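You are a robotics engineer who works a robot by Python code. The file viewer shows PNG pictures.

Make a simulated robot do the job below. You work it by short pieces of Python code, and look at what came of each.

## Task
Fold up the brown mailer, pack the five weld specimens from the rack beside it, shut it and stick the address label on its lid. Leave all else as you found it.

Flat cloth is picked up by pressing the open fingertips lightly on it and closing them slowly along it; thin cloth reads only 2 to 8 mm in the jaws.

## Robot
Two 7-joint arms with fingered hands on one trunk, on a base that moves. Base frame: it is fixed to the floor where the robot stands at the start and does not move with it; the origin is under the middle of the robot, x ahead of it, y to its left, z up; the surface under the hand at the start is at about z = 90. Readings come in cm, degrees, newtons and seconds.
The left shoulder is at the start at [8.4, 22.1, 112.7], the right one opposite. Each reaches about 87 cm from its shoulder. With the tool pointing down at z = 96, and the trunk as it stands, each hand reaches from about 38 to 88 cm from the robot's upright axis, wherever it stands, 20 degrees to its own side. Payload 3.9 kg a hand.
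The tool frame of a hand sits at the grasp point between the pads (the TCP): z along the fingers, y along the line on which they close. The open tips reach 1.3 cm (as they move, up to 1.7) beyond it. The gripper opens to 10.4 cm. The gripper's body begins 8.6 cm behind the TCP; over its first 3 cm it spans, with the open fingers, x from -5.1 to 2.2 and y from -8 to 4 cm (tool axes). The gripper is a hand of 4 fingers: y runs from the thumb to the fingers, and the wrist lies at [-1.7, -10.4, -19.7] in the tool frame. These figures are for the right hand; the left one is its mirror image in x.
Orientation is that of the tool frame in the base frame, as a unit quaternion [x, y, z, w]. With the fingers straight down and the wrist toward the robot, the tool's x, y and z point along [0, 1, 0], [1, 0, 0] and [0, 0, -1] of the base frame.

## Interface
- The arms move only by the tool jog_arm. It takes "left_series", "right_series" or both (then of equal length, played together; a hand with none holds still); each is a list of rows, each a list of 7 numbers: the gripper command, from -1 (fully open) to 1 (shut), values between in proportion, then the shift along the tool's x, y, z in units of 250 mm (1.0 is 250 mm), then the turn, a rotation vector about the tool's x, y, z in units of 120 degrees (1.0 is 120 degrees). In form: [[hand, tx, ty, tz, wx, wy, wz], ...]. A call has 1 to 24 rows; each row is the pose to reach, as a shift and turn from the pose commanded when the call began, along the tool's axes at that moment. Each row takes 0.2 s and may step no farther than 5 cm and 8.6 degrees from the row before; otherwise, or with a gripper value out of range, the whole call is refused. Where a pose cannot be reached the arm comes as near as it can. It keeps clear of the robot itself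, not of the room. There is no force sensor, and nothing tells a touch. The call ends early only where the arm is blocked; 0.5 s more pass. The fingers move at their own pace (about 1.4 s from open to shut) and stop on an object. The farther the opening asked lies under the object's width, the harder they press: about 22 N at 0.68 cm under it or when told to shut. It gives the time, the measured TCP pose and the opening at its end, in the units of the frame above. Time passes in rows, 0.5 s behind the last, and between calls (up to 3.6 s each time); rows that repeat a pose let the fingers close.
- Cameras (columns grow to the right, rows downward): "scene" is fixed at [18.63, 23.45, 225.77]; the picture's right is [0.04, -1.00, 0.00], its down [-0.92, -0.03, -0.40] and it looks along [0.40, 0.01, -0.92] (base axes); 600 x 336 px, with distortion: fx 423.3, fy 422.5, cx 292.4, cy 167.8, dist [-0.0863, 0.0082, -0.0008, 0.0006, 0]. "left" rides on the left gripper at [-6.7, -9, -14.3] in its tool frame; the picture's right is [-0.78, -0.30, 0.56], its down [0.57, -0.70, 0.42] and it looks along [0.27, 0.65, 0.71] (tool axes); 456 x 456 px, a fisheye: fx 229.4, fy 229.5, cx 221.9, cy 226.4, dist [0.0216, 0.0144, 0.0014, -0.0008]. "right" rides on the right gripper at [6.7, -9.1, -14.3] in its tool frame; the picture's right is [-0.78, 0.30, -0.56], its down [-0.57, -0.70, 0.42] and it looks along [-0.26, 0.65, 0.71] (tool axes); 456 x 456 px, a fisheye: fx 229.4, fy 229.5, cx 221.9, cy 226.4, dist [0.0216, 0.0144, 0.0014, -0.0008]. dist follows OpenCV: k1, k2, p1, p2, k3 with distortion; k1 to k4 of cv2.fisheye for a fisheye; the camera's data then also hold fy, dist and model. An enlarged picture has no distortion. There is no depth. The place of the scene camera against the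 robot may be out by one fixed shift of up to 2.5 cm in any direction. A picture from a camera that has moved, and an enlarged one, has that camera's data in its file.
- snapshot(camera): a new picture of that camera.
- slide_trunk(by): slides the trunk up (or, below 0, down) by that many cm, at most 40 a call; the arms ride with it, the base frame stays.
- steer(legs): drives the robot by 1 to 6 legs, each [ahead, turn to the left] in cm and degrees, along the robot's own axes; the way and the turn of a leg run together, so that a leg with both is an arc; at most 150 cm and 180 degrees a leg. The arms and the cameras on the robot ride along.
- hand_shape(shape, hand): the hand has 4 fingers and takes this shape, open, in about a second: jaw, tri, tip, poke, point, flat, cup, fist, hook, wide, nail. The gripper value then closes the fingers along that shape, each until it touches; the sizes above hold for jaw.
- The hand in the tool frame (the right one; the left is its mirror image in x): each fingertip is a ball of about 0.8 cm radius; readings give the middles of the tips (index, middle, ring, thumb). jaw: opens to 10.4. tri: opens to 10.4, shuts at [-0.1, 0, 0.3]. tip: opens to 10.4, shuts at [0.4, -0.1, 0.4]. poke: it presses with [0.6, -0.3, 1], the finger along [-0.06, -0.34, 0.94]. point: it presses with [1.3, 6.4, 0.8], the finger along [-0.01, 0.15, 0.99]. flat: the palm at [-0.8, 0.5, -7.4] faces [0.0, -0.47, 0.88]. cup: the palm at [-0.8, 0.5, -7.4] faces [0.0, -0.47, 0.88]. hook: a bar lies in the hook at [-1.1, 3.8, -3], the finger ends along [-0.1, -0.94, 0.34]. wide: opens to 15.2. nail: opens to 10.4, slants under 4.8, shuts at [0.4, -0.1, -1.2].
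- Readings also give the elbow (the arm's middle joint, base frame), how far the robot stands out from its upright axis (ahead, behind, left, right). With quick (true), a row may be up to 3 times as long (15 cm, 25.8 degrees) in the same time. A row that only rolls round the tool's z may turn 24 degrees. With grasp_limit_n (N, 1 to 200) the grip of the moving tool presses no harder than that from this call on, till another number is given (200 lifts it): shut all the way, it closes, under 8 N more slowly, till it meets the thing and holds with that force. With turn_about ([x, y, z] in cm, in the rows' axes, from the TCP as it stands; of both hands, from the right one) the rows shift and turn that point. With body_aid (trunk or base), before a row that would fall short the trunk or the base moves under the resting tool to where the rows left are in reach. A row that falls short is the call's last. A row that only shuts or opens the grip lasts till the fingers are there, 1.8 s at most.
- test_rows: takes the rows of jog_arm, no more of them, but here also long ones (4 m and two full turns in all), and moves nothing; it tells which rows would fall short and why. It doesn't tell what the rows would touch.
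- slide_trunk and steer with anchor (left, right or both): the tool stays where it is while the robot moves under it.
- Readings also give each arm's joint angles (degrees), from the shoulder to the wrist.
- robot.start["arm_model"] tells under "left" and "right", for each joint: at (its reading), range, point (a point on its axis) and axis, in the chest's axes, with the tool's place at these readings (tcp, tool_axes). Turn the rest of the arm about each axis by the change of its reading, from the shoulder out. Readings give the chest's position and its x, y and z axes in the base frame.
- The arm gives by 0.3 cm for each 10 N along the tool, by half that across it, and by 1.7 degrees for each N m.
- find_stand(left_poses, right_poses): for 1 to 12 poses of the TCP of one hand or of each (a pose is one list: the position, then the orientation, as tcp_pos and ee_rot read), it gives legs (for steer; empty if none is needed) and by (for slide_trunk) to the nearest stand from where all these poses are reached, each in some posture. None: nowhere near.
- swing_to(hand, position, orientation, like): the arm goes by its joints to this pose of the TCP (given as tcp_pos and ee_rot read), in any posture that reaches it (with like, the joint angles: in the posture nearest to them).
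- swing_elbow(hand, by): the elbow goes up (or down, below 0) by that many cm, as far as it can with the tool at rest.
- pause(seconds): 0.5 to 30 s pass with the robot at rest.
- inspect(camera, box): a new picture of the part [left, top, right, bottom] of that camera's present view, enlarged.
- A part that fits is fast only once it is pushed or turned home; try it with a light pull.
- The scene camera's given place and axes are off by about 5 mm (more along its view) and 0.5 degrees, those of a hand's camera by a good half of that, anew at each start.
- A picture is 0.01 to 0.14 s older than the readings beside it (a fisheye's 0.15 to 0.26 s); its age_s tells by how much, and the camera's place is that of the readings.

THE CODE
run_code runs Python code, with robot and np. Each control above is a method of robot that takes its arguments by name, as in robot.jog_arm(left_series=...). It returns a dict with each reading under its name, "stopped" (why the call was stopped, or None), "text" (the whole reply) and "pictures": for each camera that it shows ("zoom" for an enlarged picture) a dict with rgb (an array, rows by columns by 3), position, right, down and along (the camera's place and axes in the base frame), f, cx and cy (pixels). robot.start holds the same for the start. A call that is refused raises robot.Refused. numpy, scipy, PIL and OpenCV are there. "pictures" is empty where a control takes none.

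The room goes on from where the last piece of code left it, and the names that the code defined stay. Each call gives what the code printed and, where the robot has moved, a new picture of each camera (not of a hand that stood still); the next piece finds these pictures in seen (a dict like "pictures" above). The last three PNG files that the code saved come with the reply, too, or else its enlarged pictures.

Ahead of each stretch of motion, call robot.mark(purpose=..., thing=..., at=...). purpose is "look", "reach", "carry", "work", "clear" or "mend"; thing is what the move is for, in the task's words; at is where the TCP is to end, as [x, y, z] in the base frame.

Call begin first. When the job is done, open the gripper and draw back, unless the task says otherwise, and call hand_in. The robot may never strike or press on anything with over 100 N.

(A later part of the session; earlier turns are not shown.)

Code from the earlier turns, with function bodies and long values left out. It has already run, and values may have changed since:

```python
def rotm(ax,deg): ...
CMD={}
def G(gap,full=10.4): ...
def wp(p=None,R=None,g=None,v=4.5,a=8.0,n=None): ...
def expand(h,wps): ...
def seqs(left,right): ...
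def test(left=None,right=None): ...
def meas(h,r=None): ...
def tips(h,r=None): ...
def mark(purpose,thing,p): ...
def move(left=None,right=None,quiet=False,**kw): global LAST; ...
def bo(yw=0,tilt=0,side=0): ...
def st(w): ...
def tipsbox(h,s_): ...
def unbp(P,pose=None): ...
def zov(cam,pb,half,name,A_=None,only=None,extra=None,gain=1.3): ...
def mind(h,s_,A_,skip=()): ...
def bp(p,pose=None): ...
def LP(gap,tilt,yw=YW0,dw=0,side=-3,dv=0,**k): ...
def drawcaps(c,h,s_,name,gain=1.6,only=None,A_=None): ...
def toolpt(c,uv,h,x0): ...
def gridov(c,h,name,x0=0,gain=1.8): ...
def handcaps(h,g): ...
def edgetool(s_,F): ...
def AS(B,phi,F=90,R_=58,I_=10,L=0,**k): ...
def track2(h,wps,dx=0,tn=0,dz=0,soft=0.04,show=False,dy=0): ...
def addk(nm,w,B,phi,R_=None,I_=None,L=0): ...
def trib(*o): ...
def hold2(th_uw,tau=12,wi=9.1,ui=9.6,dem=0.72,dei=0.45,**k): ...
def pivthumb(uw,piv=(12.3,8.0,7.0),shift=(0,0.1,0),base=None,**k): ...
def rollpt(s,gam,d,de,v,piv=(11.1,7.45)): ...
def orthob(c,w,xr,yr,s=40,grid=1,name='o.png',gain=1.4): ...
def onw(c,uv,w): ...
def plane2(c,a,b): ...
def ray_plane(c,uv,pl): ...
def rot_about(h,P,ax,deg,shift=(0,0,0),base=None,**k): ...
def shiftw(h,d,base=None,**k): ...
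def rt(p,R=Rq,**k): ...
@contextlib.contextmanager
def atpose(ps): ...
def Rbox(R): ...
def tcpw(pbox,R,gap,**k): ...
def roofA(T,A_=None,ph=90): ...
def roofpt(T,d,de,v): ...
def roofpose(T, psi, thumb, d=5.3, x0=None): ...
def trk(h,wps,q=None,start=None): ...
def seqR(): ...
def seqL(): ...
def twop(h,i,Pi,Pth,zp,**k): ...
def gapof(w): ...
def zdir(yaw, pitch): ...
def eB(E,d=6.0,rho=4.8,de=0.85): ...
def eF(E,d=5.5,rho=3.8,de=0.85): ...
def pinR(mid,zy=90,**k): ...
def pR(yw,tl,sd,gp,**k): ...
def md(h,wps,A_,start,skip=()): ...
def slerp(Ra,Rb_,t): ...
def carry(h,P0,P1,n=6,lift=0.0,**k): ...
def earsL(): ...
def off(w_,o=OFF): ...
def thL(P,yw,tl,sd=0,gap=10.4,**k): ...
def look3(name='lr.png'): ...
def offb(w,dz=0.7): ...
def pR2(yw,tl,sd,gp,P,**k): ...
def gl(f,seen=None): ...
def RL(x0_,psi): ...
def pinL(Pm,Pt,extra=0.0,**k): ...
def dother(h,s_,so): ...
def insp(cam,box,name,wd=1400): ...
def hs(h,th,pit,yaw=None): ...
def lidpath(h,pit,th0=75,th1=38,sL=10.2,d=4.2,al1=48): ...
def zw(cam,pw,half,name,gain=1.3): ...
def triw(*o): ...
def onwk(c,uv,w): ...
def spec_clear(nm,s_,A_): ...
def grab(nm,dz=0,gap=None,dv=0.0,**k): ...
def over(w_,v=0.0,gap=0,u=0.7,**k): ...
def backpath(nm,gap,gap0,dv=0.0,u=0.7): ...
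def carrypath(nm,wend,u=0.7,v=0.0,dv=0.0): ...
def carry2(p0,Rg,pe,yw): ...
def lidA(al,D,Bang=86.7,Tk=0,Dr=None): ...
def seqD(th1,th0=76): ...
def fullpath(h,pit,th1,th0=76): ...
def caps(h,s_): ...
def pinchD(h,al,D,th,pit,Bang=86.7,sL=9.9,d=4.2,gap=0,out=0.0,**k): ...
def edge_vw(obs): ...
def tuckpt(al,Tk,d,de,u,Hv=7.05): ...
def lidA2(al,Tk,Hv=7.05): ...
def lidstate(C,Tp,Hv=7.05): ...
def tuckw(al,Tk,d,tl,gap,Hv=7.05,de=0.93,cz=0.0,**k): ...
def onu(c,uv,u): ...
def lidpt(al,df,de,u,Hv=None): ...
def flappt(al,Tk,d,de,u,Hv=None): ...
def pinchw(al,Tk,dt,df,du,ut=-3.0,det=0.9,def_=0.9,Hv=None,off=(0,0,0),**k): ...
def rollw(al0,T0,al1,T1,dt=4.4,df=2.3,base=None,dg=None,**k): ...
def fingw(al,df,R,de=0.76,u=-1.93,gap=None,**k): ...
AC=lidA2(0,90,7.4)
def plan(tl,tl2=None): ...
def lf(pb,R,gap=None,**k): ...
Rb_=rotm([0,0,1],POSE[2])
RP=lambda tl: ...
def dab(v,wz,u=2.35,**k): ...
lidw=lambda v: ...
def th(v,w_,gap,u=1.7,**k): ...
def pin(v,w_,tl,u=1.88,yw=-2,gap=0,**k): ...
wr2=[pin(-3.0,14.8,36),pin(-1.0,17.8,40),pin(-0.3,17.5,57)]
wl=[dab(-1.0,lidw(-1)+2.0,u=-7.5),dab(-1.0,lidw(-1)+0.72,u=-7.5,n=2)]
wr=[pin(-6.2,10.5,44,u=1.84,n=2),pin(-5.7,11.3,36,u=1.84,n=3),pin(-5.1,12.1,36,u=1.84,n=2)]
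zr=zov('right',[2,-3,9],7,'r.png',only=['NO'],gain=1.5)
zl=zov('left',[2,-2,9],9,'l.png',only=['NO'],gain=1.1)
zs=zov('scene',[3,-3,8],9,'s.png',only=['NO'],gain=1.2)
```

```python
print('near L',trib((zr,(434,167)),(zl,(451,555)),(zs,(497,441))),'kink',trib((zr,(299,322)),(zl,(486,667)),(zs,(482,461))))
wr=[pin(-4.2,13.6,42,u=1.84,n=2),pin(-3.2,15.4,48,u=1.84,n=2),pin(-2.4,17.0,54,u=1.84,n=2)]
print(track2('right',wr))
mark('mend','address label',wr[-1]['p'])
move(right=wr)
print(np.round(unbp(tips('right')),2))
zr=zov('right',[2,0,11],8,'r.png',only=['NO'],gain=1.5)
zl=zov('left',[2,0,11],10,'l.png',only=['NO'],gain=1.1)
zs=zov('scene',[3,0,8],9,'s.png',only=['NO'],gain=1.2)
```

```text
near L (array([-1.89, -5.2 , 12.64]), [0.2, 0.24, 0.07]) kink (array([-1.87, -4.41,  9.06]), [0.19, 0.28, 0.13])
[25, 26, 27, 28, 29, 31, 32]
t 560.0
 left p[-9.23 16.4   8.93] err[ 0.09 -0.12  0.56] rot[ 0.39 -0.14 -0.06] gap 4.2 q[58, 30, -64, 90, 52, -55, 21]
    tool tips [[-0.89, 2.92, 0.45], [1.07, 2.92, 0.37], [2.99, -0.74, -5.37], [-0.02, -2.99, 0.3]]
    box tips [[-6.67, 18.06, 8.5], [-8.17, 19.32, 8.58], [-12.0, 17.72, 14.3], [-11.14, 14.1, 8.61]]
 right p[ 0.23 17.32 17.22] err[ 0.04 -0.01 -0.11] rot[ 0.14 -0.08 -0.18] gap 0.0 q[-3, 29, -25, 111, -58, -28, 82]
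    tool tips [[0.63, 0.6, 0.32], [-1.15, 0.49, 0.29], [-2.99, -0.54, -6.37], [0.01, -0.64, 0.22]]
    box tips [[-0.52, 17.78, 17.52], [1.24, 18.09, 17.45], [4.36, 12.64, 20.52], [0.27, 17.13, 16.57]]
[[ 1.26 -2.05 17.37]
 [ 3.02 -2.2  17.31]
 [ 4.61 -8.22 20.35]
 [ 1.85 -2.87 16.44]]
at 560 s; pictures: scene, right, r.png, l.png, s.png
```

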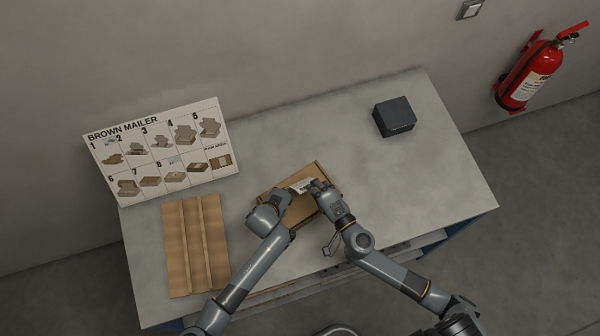

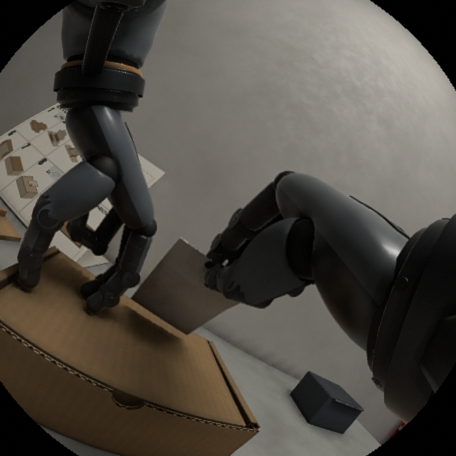

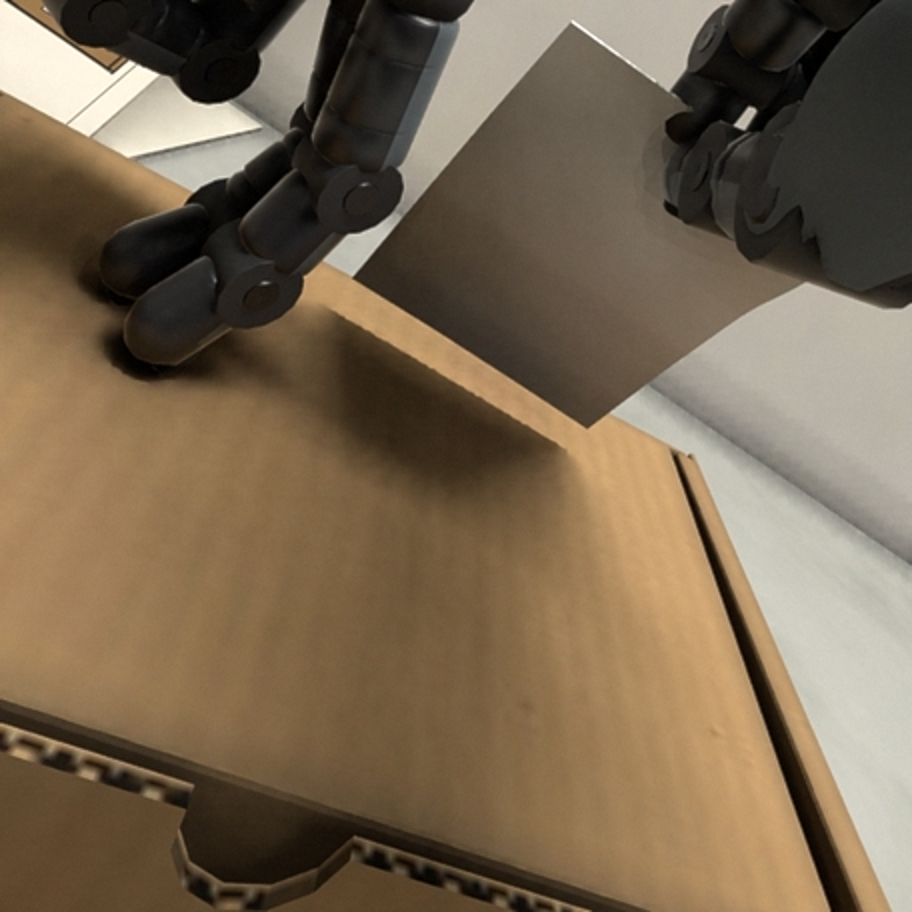

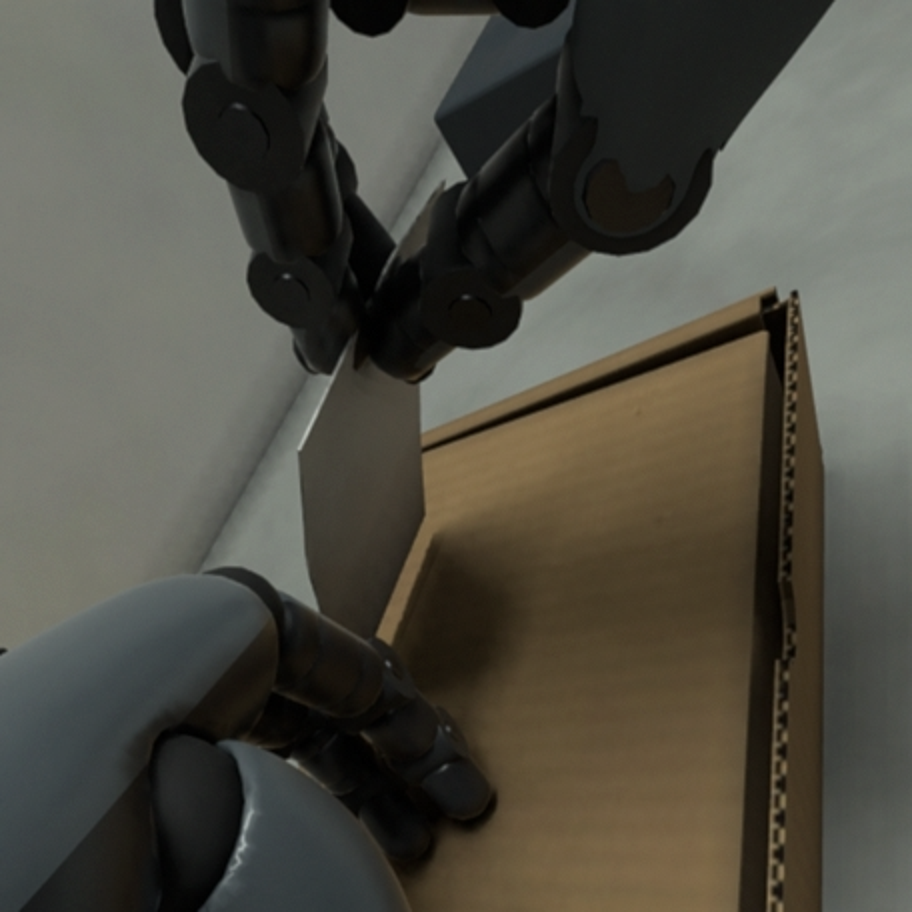

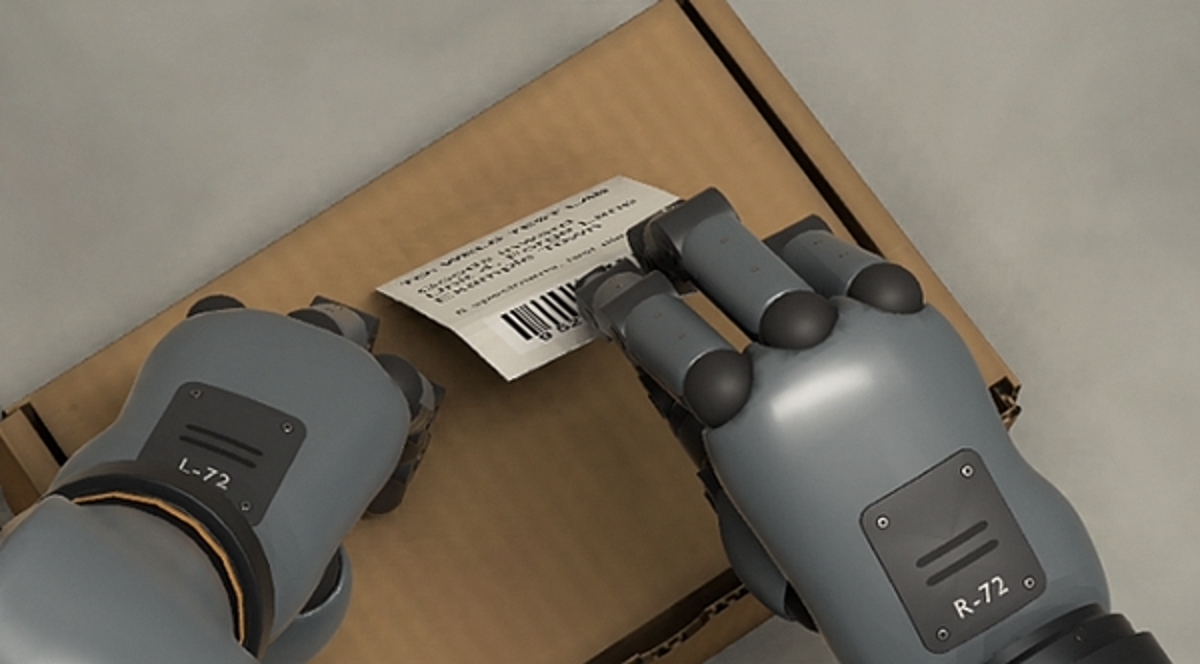

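```python
print('far L',trib((zs,(375,290)),(zr,(353,277))),'far R',trib((zs,(620,176)),(zr,(588,428)),(zl,(424,513))),'near L',trib((zs,(508,381)),(zl,(299,450)),(zr,(571,22))))
print('lid BR',trib((zs,(677,-1)),(zr,(672,449))),'lid FR',onw(zl,(766,332),7.15),'lid BL',onw(zs,(31,404),7.4))
zs2=zov('scene',[0,0,8],14,'s.png',only=['NO'])
zr2=zov('right',[0,-3,7],14,'r.png',only=['NO'])
print(unbp(meas('right')[0]))
```

```text
far L (array([-1.46,  4.14,  8.84]), [0.05, 0.05]) far R (array([5.93, 3.45, 8.62]), [0.18, 0.13, 0.29]) near L (array([-1.93, -2.38, 17.51]), [0.13, 0.18, 0.07])
lid BR (array([10.66,  7.09,  7.57]), [0.04, 0.04]) lid FR [10.61 -6.94  7.09] lid BL [-10.79   7.05   7.34]
[ 1.86 -2.68 17.08]
at 560 s; pictures: s.png, r.png
```

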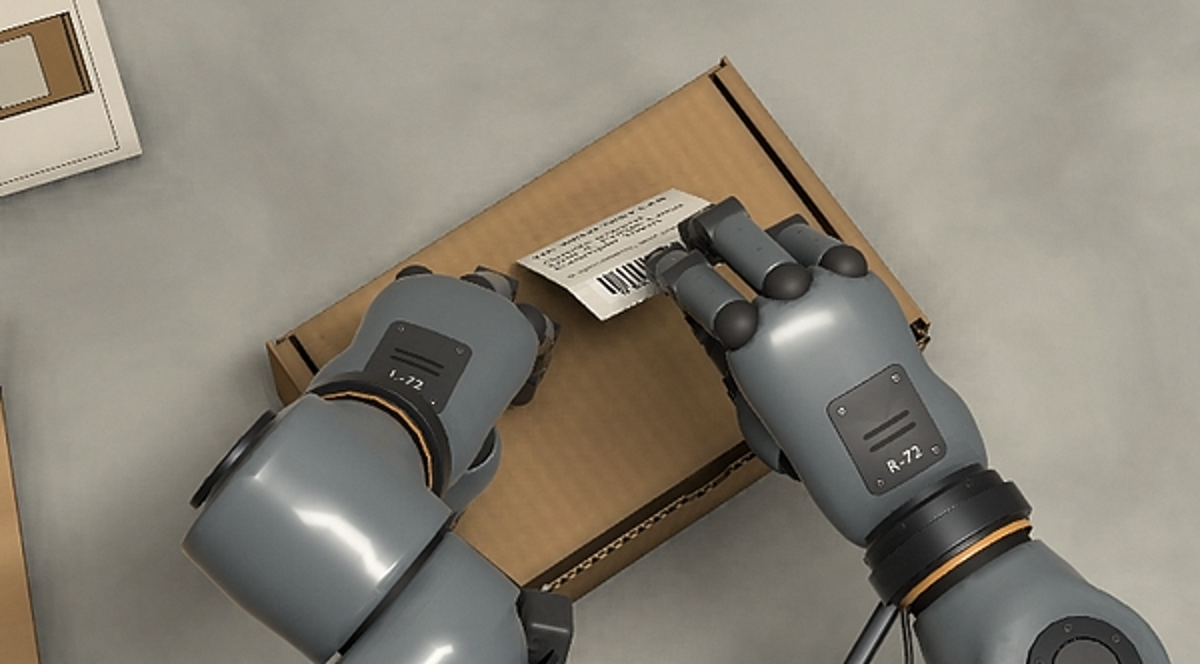

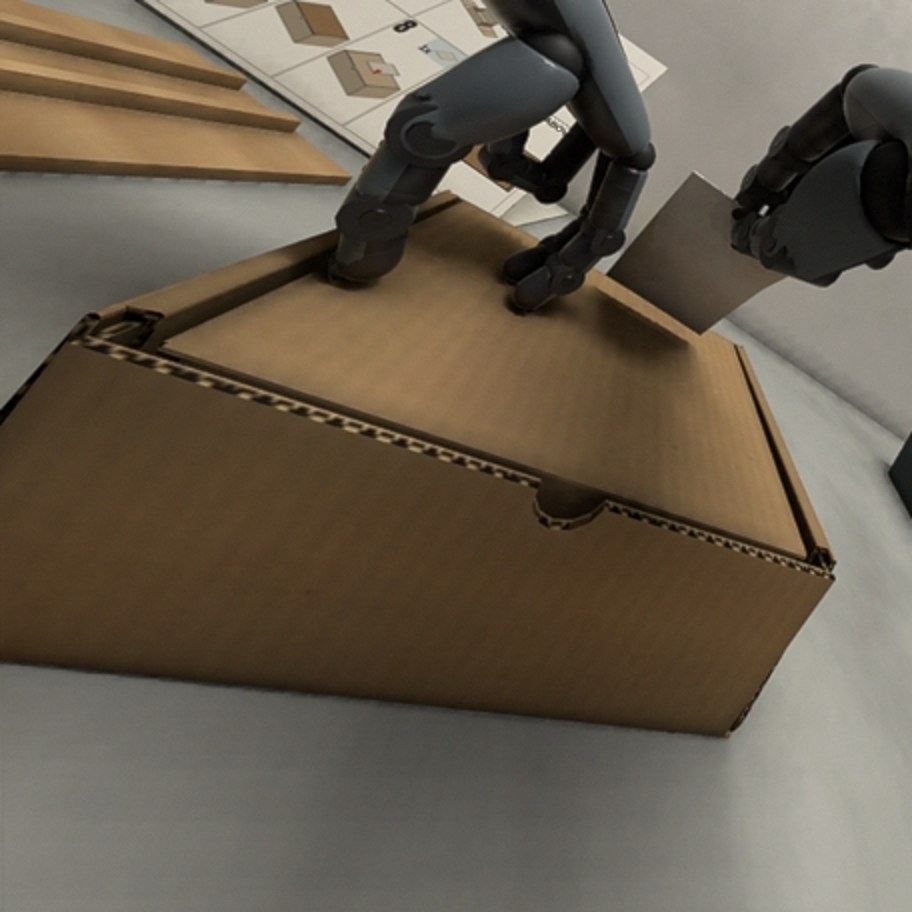

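```python
TW=Rb_@rotm([0,-0.35,0.94],4.7)@Rb_.T
def pin2(v,w_,tl,u=1.72,gap=0,**k):
    R=TW@bo(-2,tl); return wp(bp([u,v,w_])-R@np.array([0,0,0.32]),R,G(gap),**k)
wr=[pin2(-0.6,16.6,54,n=2),pin2(-0.6,15.7,54,n=1),pin2(-1.92,14.46,54,n=1),pin2(-3.0,13.03,54,n=1),pin2(-3.8,11.6,54,n=1),pin2(-4.3,10.15,53,n=2)]
wl=[shiftw('left',[-0.3,0,1.6],n=1),shiftw('left',[-0.8,2.5,3.5],n=2)]
print(track2('right',wr),mind('right',st(wr[-1]),AC))
mark('mend','address label',wr[-1]['p'])
move(right=wr,left=wl)
print(np.round(unbp(tips('right')),2))
zr=zov('right',[2,-2,9],7,'r.png',only=['NO'],gain=1.5)
zl=zov('left',[2,0,8],9,'l.png',only=['NO'],gain=1.1)
zs=zov('scene',[3,0,8],9,'s.png',only=['NO'],gain=1.2)
```

```text
[32, 34, 36, 38, 38, 38, 40, 40, 41] (1.01, 'thI/L')
t 562.9
 left p[-10.82  18.79  11.97] err[-0.08  0.06  0.1 ] rot[-0.03  0.11 -0.21] gap 4.24 q[62, 30, -61, 87, 58, -57, 17]
    tool tips [[-0.89, 2.92, 0.45], [1.06, 3.05, 0.38], [2.99, -0.74, -5.37], [-0.02, -2.99, 0.3]]
    box tips [[-8.25, 20.44, 11.51], [-9.66, 21.8, 11.59], [-13.57, 20.16, 17.34], [-12.73, 16.49, 11.67]]
 right p[ 0.51 15.76 10.4 ] err[-0.08  0.3  -0.03] rot[ 0.07  0.18 -0.28] gap 0.0 q[-10, 23, -17, 103, -91, -11, 108]
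    tool tips [[0.63, 0.6, 0.32], [-1.08, 0.44, 0.38], [-2.99, -0.54, -6.37], [0.01, -0.64, 0.22]]
    box tips [[-0.28, 16.16, 10.67], [1.37, 16.62, 10.55], [4.88, 11.43, 13.87], [0.58, 15.56, 9.76]]
[[ 1.07 -3.66 10.58]
 [ 2.77 -3.64 10.47]
 [ 4.8  -9.51 13.76]
 [ 1.74 -4.45  9.68]]
at 563 s; pictures: scene, right, left, r.png, l.png, s.png
```

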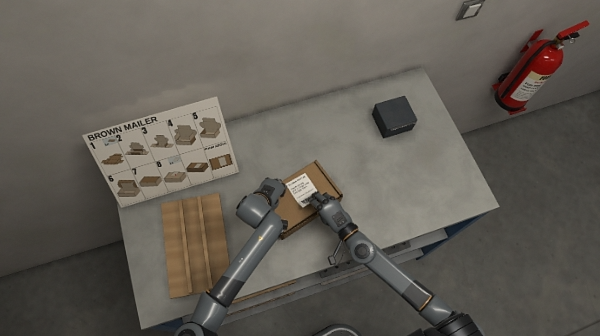

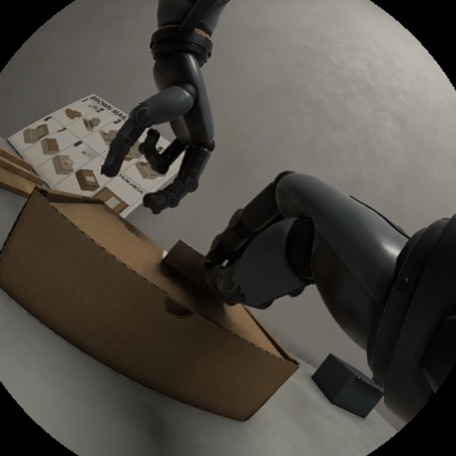

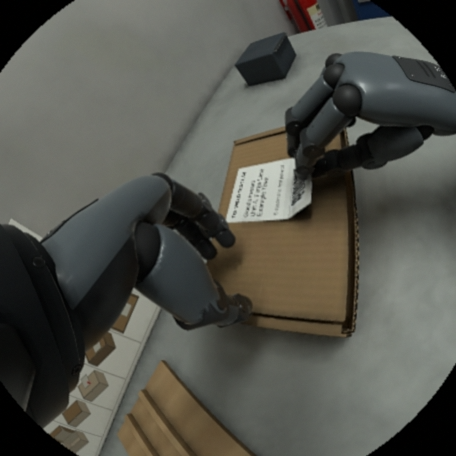

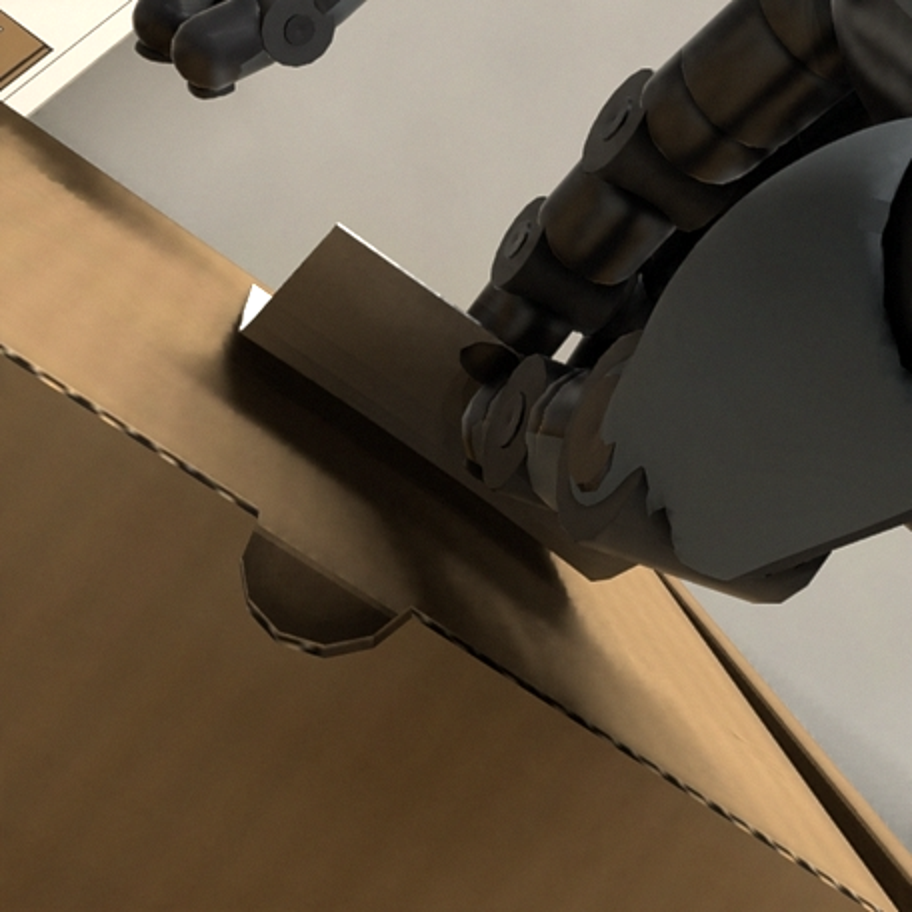

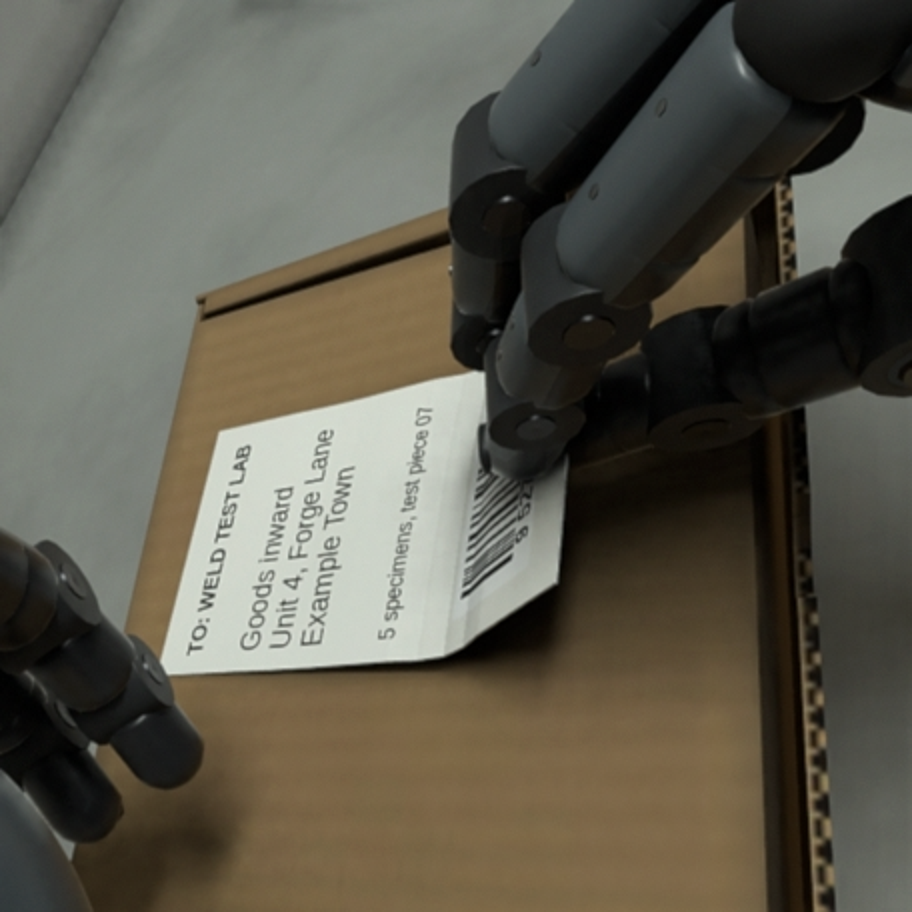

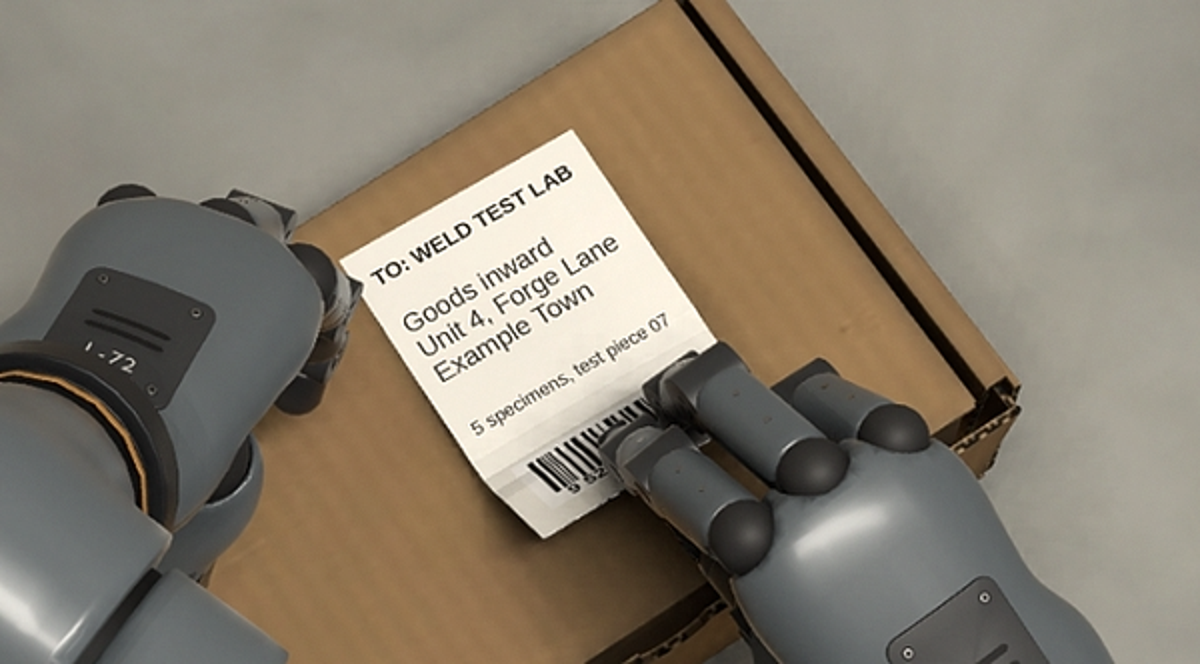

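```python
print('scene: far L',onw(zs,(339,260),7.42),'far R',onw(zs,(571,129),7.42),'lid BR',onw(zs,(677,0),7.42),'lid FR',onw(zs,(977,403),7.15))
print('far R',trib((zs,(571,129)),(zl,(219,432))),'far L',trib((zs,(339,260)),(zr,(253,283))),'near L',trib((zs,(543,540)),(zl,(557,583)),(zr,(337,223))),'kink',trib((zs,(483,480)),(zl,(447,657)),(zr,(241,329))))
RD=bo(-72,0)
wl=[dab(3.6,lidw(4)+2.0,u=2.2),dab(3.6,lidw(4)+0.55,u=2.2,n=2)]
print(track2('left',wl),[dother('left',s_,CMD['right']) for s_ in expand('left',wl)]); test(left=wl)
```

```text
scene: far L [-1.54  5.9   7.36] far R [5.97 5.57 7.36] lid BR [10.67  7.15  7.36] lid FR [10.64 -7.13  7.09]
far R (array([5.82, 5.49, 7.78]), [0.07, 0.07]) far L (array([-1.59,  5.83,  7.57]), [0.0, 0.0]) near L (array([-2.07, -4.55, 10.39]), [0.08, 0.08, 0.02]) kink (array([-1.95, -1.67,  7.88]), [0.04, 0.04, 0.01])
[53, 46, 39, 28, 27, 27] [(5.61, 'idxT/idxT'), (5.48, 'idxT/midT'), (4.87, 'thI/idxT'), (4.84, 'thI/idxT'), (4.74, 'thK/idxM')]
5 rows: every row is in reach
left fingertips at the last pose, as now bent (base frame): [[70.0, 18.5, 98.0], [71.3, 20.1, 98.0], [69.4, 23.8, 103.8], [65.8, 22.7, 98.1]]
at 563 s; pictures: scene
```

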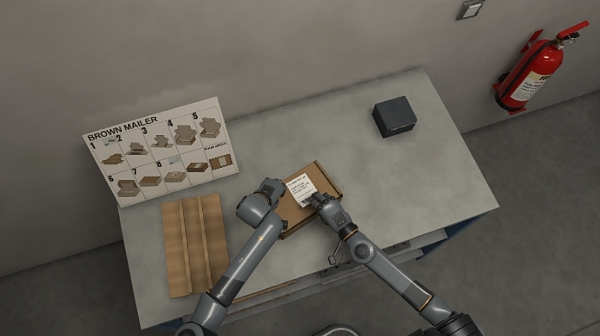

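```python
wl=[dab(3.45,lidw(4)+2.2,u=2.2),dab(3.45,lidw(4)+0.55,u=2.2,n=2)]
mark('work','address label',wl[-1]['p'])
move(left=wl,quiet=True)
mark('clear','address label',CMD['right'][0])
move(right=[wp(g=G(1.5),n=1),wp(n=1)])
print(np.round(unbp(tips('right')),2),np.round(unbp(tips('left')),2))
zr=zov('right',[2,-3,9],6,'r.png',only=['NO'],gain=1.8)
zl=zov('left',[2,0,8],9,'l.png',only=['NO'],gain=1.1)
```

```text
t 566.8
 left p[-0.96 23.48  9.02] err[0.07 0.1  0.71] rot[ 0.62 -0.4  -0.41] gap 4.33 q[74, 4, -60, 45, 77, -51, -20]
    tool tips [[-0.89, 2.92, 0.45], [1.09, 2.92, 0.41], [2.99, -0.74, -5.37], [-0.07, -3.1, 0.37]]
    box tips [[1.98, 24.31, 8.6], [0.91, 25.98, 8.65], [-3.23, 25.55, 14.4], [-3.54, 21.76, 8.61]]
 right p[ 0.58 15.57 10.29] err[-0.01  0.11 -0.14] rot[ 0.18  0.14 -0.37] gap 1.61 q[-10, 23, -17, 103, -91, -11, 109]
    tool tips [[0.79, 1.49, 0.34], [-1.06, 1.53, 0.39], [-3.06, -0.71, -5.41], [0.03, -1.59, 0.33]]
    box tips [[-0.54, 16.45, 11.26], [1.21, 17.05, 11.31], [4.83, 11.9, 13.04], [0.79, 14.92, 8.82]]
[[ 0.89 -3.32 11.17]
 [ 2.73 -3.19 11.22]
 [ 4.87 -9.05 12.94]
 [ 1.78 -5.12  8.75]] [[ 5.32  3.57  8.53]
 [ 4.73  5.44  8.58]
 [ 0.65  6.09 14.28]
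 [-0.61  2.54  8.54]]
at 567 s; pictures: scene, right, left, r.png, l.png
```

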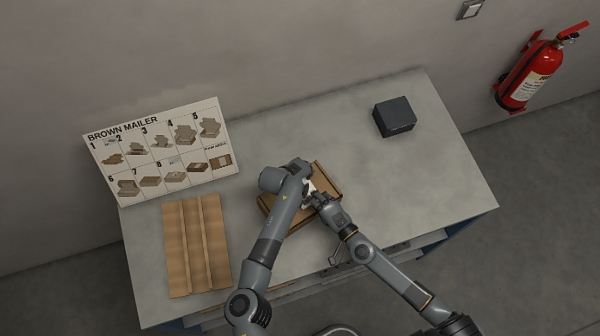

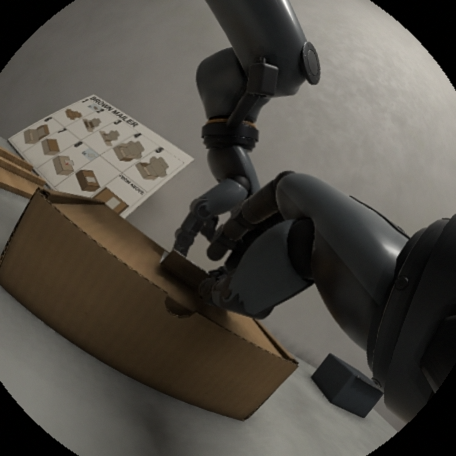

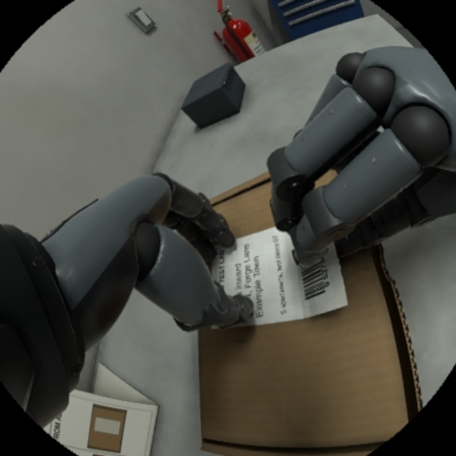

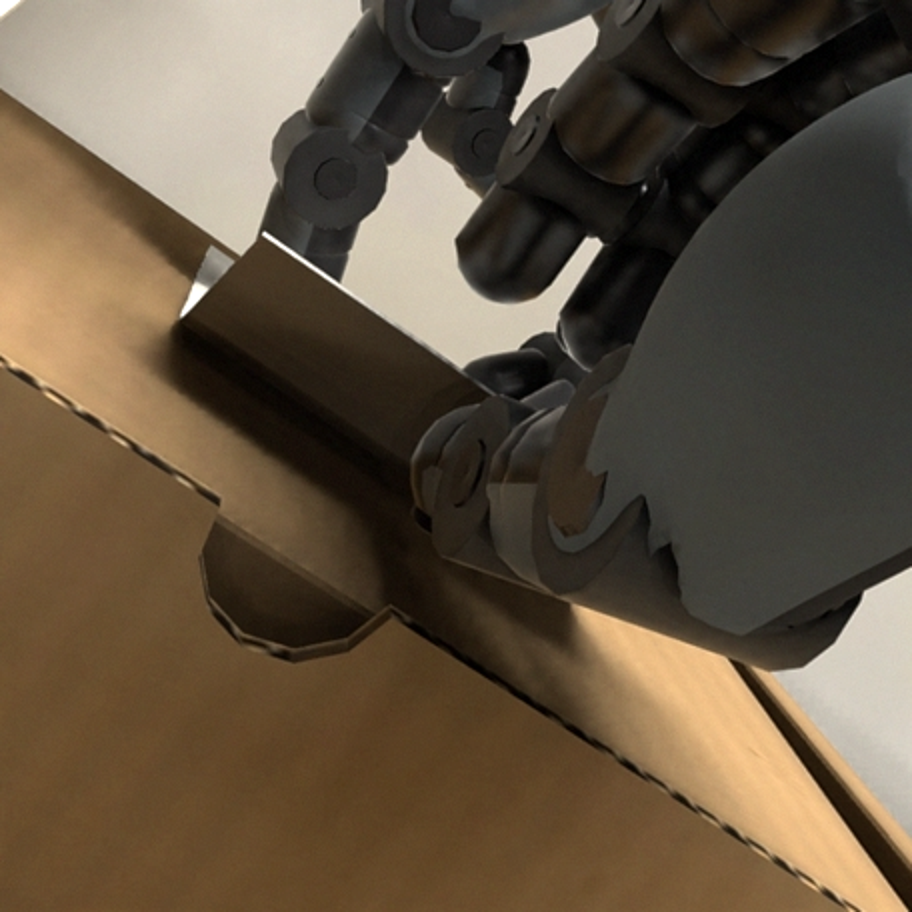

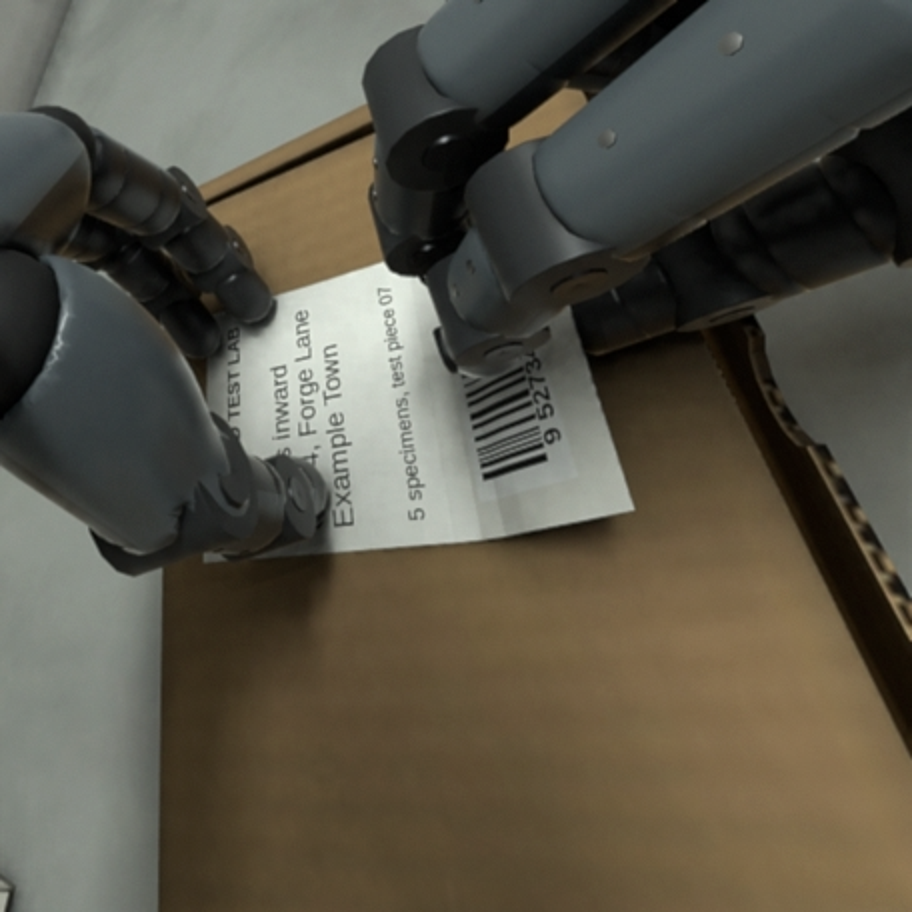

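```python
w1=shiftw('right',[0,-1.7,0.15],n=3)
mark('clear','address label',w1['p'])
move(right=[w1],quiet=True)
print(np.round(unbp(tips('right')),2))
zr=zov('right',[2,-3,8.5],6,'r.png',only=['NO'],gain=1.8)
zl=zov('left',[2,0,8],9,'l.png',only=['NO'],gain=1.1)
```

```text
[[  0.86  -5.16  11.47]
 [  2.69  -5.03  11.52]
 [  4.87 -10.89  13.24]
 [  1.75  -6.97   9.05]]
at 568 s; pictures: scene, right, r.png, l.png
```

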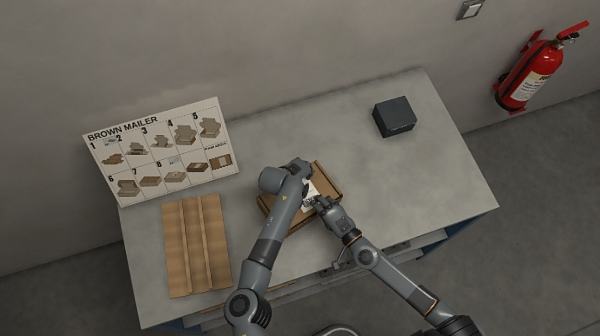

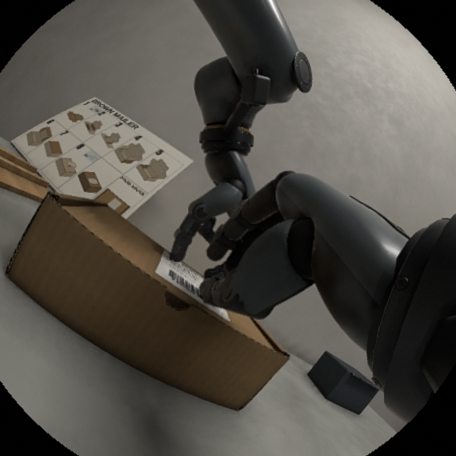

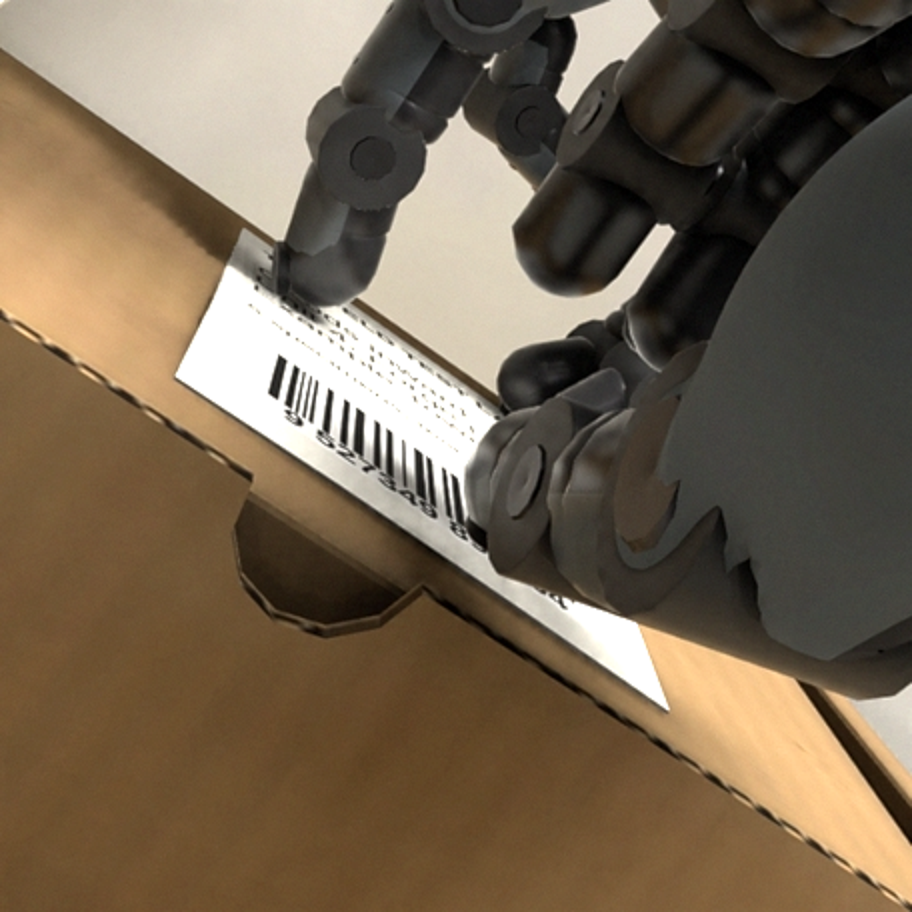

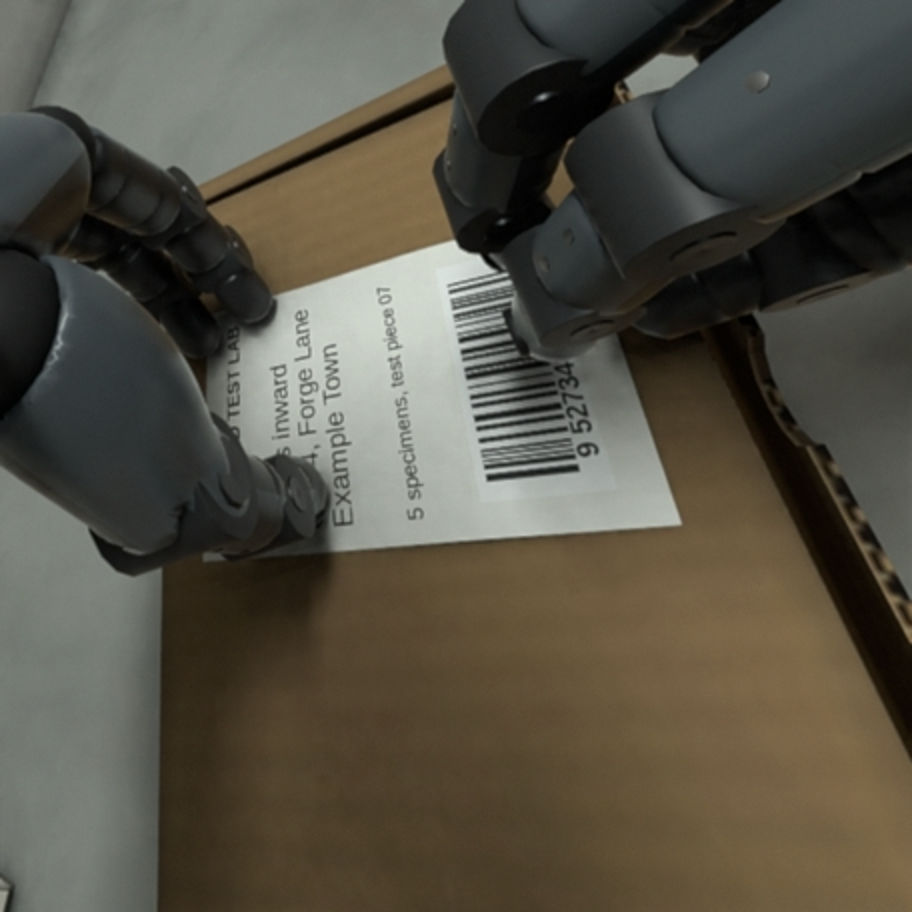

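```python
wr=[shiftw('right',[0.5,-3.0,1.5],n=1),tcpw([16,-13,16],bo(24,48),10.4)]
print(track2('right',wr),[mind('right',s_,AC) for s_ in expand('right',wr)])
RD=bo(-76,0)
def dabs(v,u): return [dab(v,lidw(v)+1.9,u=u,n=1),dab(v,lidw(v)+0.55,u=u,n=2),wp(n=3)]
up=lambda v,u: dab(v,lidw(v)+1.9,u=u,n=1)
wl=[shiftw('left',[0,0,1.4],n=1)]+dabs(-0.3,2.0)+[up(-0.3,2.0)]+dabs(-4.0,1.85)
print(track2('left',wl),np.round(tipsbox('left',st(wl[2]))[[0,1,3]],1).tolist(),np.round(tipsbox('left',st(wl[-2]))[[0,1,3]],1).tolist())
Sq,n=seqs(wl,wr); print([dother('left',a,b)[0] for a,b in zip(Sq['left'],Sq['right'])])
test(left=wl,right=wr)
```

```text
[38, 31, 30, 31, 34, 38] [(2.71, 'thT/F'), (3.9, 'thT/F'), (5.37, 'thT/F'), (7.22, 'thT/F'), (9, None)]
[26, 27, 33, 33, 33, 33, 33, 33, 34, 38, 38, 38, 38, 38, 38] [[5.1, -0.5, 7.8], [4.6, 1.5, 7.7], [-0.9, -1.0, 7.9]] [[4.9, -4.2, 7.7], [4.5, -2.2, 7.7], [-1.0, -4.7, 7.8]]
[7.51, 5.56, 6.34, 8.38, 9, 9, 9, 9, 8.4, 8.63, 8.9, 8.9, 8.9, 8.9]
14 rows: right hand would fall short: row 4, 5, 6, 7, 8, 9, 10, 11, 12, 13, 14 (row 4: joint 7 at its end (1 is at the shoulder); short by 1.9 cm and 3.0 degrees; another posture of the arm reaches the last pose; with body_aid the robot looks for a place from which the rows are in reach)
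left fingertips at the last pose, as now bent (base frame): [[63.4, 14.2, 97.8], [64.7, 15.7, 97.8], [63.2, 19.5, 103.6], [59.5, 18.7, 97.9]]
right fingertips at the last pose, as now bent (base frame): [[62.9, 1.4, 106.9], [64.5, 0.4, 106.9], [63.2, -5.5, 109.2], [62.5, -0.9, 104.7]]
at 568 s; pictures: scene
```

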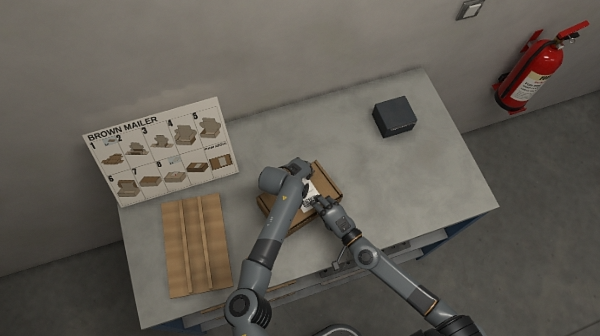

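```python
for tgt,R in [([16,-10,19],bo(15,35)),([17,-9,18],bo(25,42)),([15,-11,20],bo(5,35))]:
    wr=[shiftw('right',[0.8,-1.8,2.2],n=1),tcpw(tgt,R,10.4)]
    print(tgt,[mind('right',s_,AC)[0] for s_ in expand('right',wr)])
    Sq,n=seqs(wl,wr); print([dother('left',a,b)[0] for a,b in zip(Sq['left'],Sq['right'])])
    r=test(left=wl,right=wr)
```

```text
[16, -10, 19] [2.95, 4.14, 5.7, 7.74, 9]
[6.82, 3.8, 4.42, 6.95, 9, 9, 9, 9, 8.25, 8.61, 9, 9, 9, 9]
14 rows: every row is in reach
left fingertips at the last pose, as now bent (base frame): [[63.4, 14.2, 97.8], [64.7, 15.7, 97.8], [63.2, 19.5, 103.6], [59.5, 18.7, 97.9]]
right fingertips at the last pose, as now bent (base frame): [[65.6, 3.3, 109.7], [67.1, 2.1, 109.7], [65.4, -3.1, 113.1], [64.6, 0.7, 108.0]]
[17, -9, 18] [2.95, 3.74, 4.77, 6.6, 9]
[6.82, 3.69, 4.29, 6.89, 9, 9, 9, 9, 8.41, 8.73, 9, 9, 9, 9]
14 rows: every row is in reach
left fingertips at the last pose, as now bent (base frame): [[63.4, 14.2, 97.8], [64.7, 15.7, 97.8], [63.2, 19.5, 103.6], [59.5, 18.7, 97.9]]
right fingertips at the last pose, as now bent (base frame): [[66.7, 3.0, 108.8], [68.4, 2.1, 108.8], [67.4, -3.7, 111.7], [66.3, 0.5, 106.8]]
[15, -11, 20] [2.95, 4.47, 6.41, 8.64, 9]
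[6.82, 3.94, 4.8, 7.52, 9, 9, 9, 9, 8.74, 9, 9, 9, 9, 9]
14 rows: every row is in reach
left fingertips at the last pose, as now bent (base frame): [[63.4, 14.2, 97.8], [64.7, 15.7, 97.8], [63.2, 19.5, 103.6], [59.5, 18.7, 97.9]]
right fingertips at the last pose, as now bent (base frame): [[64.5, 3.4, 110.7], [65.8, 2.0, 110.7], [63.1, -2.8, 114.1], [63.1, 1.1, 109.0]]
at 568 s; pictures: scene
```

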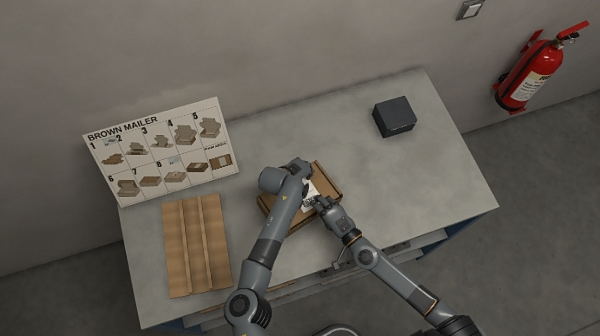

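```python
wr=[shiftw('right',[0.8,-1.8,2.2],n=1),tcpw([19,-10,20],bo(18,35),10.4)]
r=test(left=wl,right=wr); assert 'every row' in r['text']
mark('work','address label',wl[-2]['p'])
move(left=wl,right=wr)
print(np.round(unbp(tips('left')),2))
zr=zov('right',[2,0,7.5],9,'r.png',only=['NO'],gain=1.2)
zl=zov('left',[2,0,8],9,'l.png',only=['NO'],gain=1.1)
```

```text
14 rows: every row is in reach
left fingertips at the last pose, as now bent (base frame): [[63.4, 14.2, 97.8], [64.7, 15.7, 97.8], [63.2, 19.5, 103.6], [59.5, 18.7, 97.9]]
right fingertips at the last pose, as now bent (base frame): [[67.3, 0.8, 110.7], [68.9, -0.3, 110.7], [67.4, -5.6, 114.1], [66.4, -1.7, 109.0]]
t 571.5
 left p[ 0.66 16.05  8.79] err[0.09 0.02 0.65] rot[ 0.59 -0.19 -0.2 ] gap 4.25 q[66, 15, -65, 75, 67, -53, -4]
    tool tips [[-0.85, 2.96, 0.42], [1.09, 2.92, 0.41], [2.99, -0.74, -5.37], [-0.05, -2.95, 0.33]]
    box tips [[3.66, 16.73, 8.39], [2.69, 18.41, 8.41], [-1.45, 18.26, 14.18], [-1.91, 14.59, 8.44]]
 right p[18.81 14.67 20.12] err[-0.02  0.02 -0.04] rot[ 0.15  0.07 -0.19] gap 9.46 q[-26, 79, 3, 112, -27, 9, 98]
    tool tips [[1.2, 5.97, 0.15], [-1.11, 6.03, 0.46], [-3.06, -0.71, -5.41], [0.03, -6.04, 0.06]]
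    box tips [[15.11, 18.2, 23.43], [16.93, 19.64, 23.22], [23.38, 13.22, 24.14], [21.44, 10.53, 16.59]]
[[ 4.99 -4.12  8.32]
 [ 4.5  -2.26  8.34]
 [ 0.49 -1.35 14.06]
 [-0.89 -4.75  8.37]]
at 572 s; pictures: scene, right, left, r.png, l.png
```

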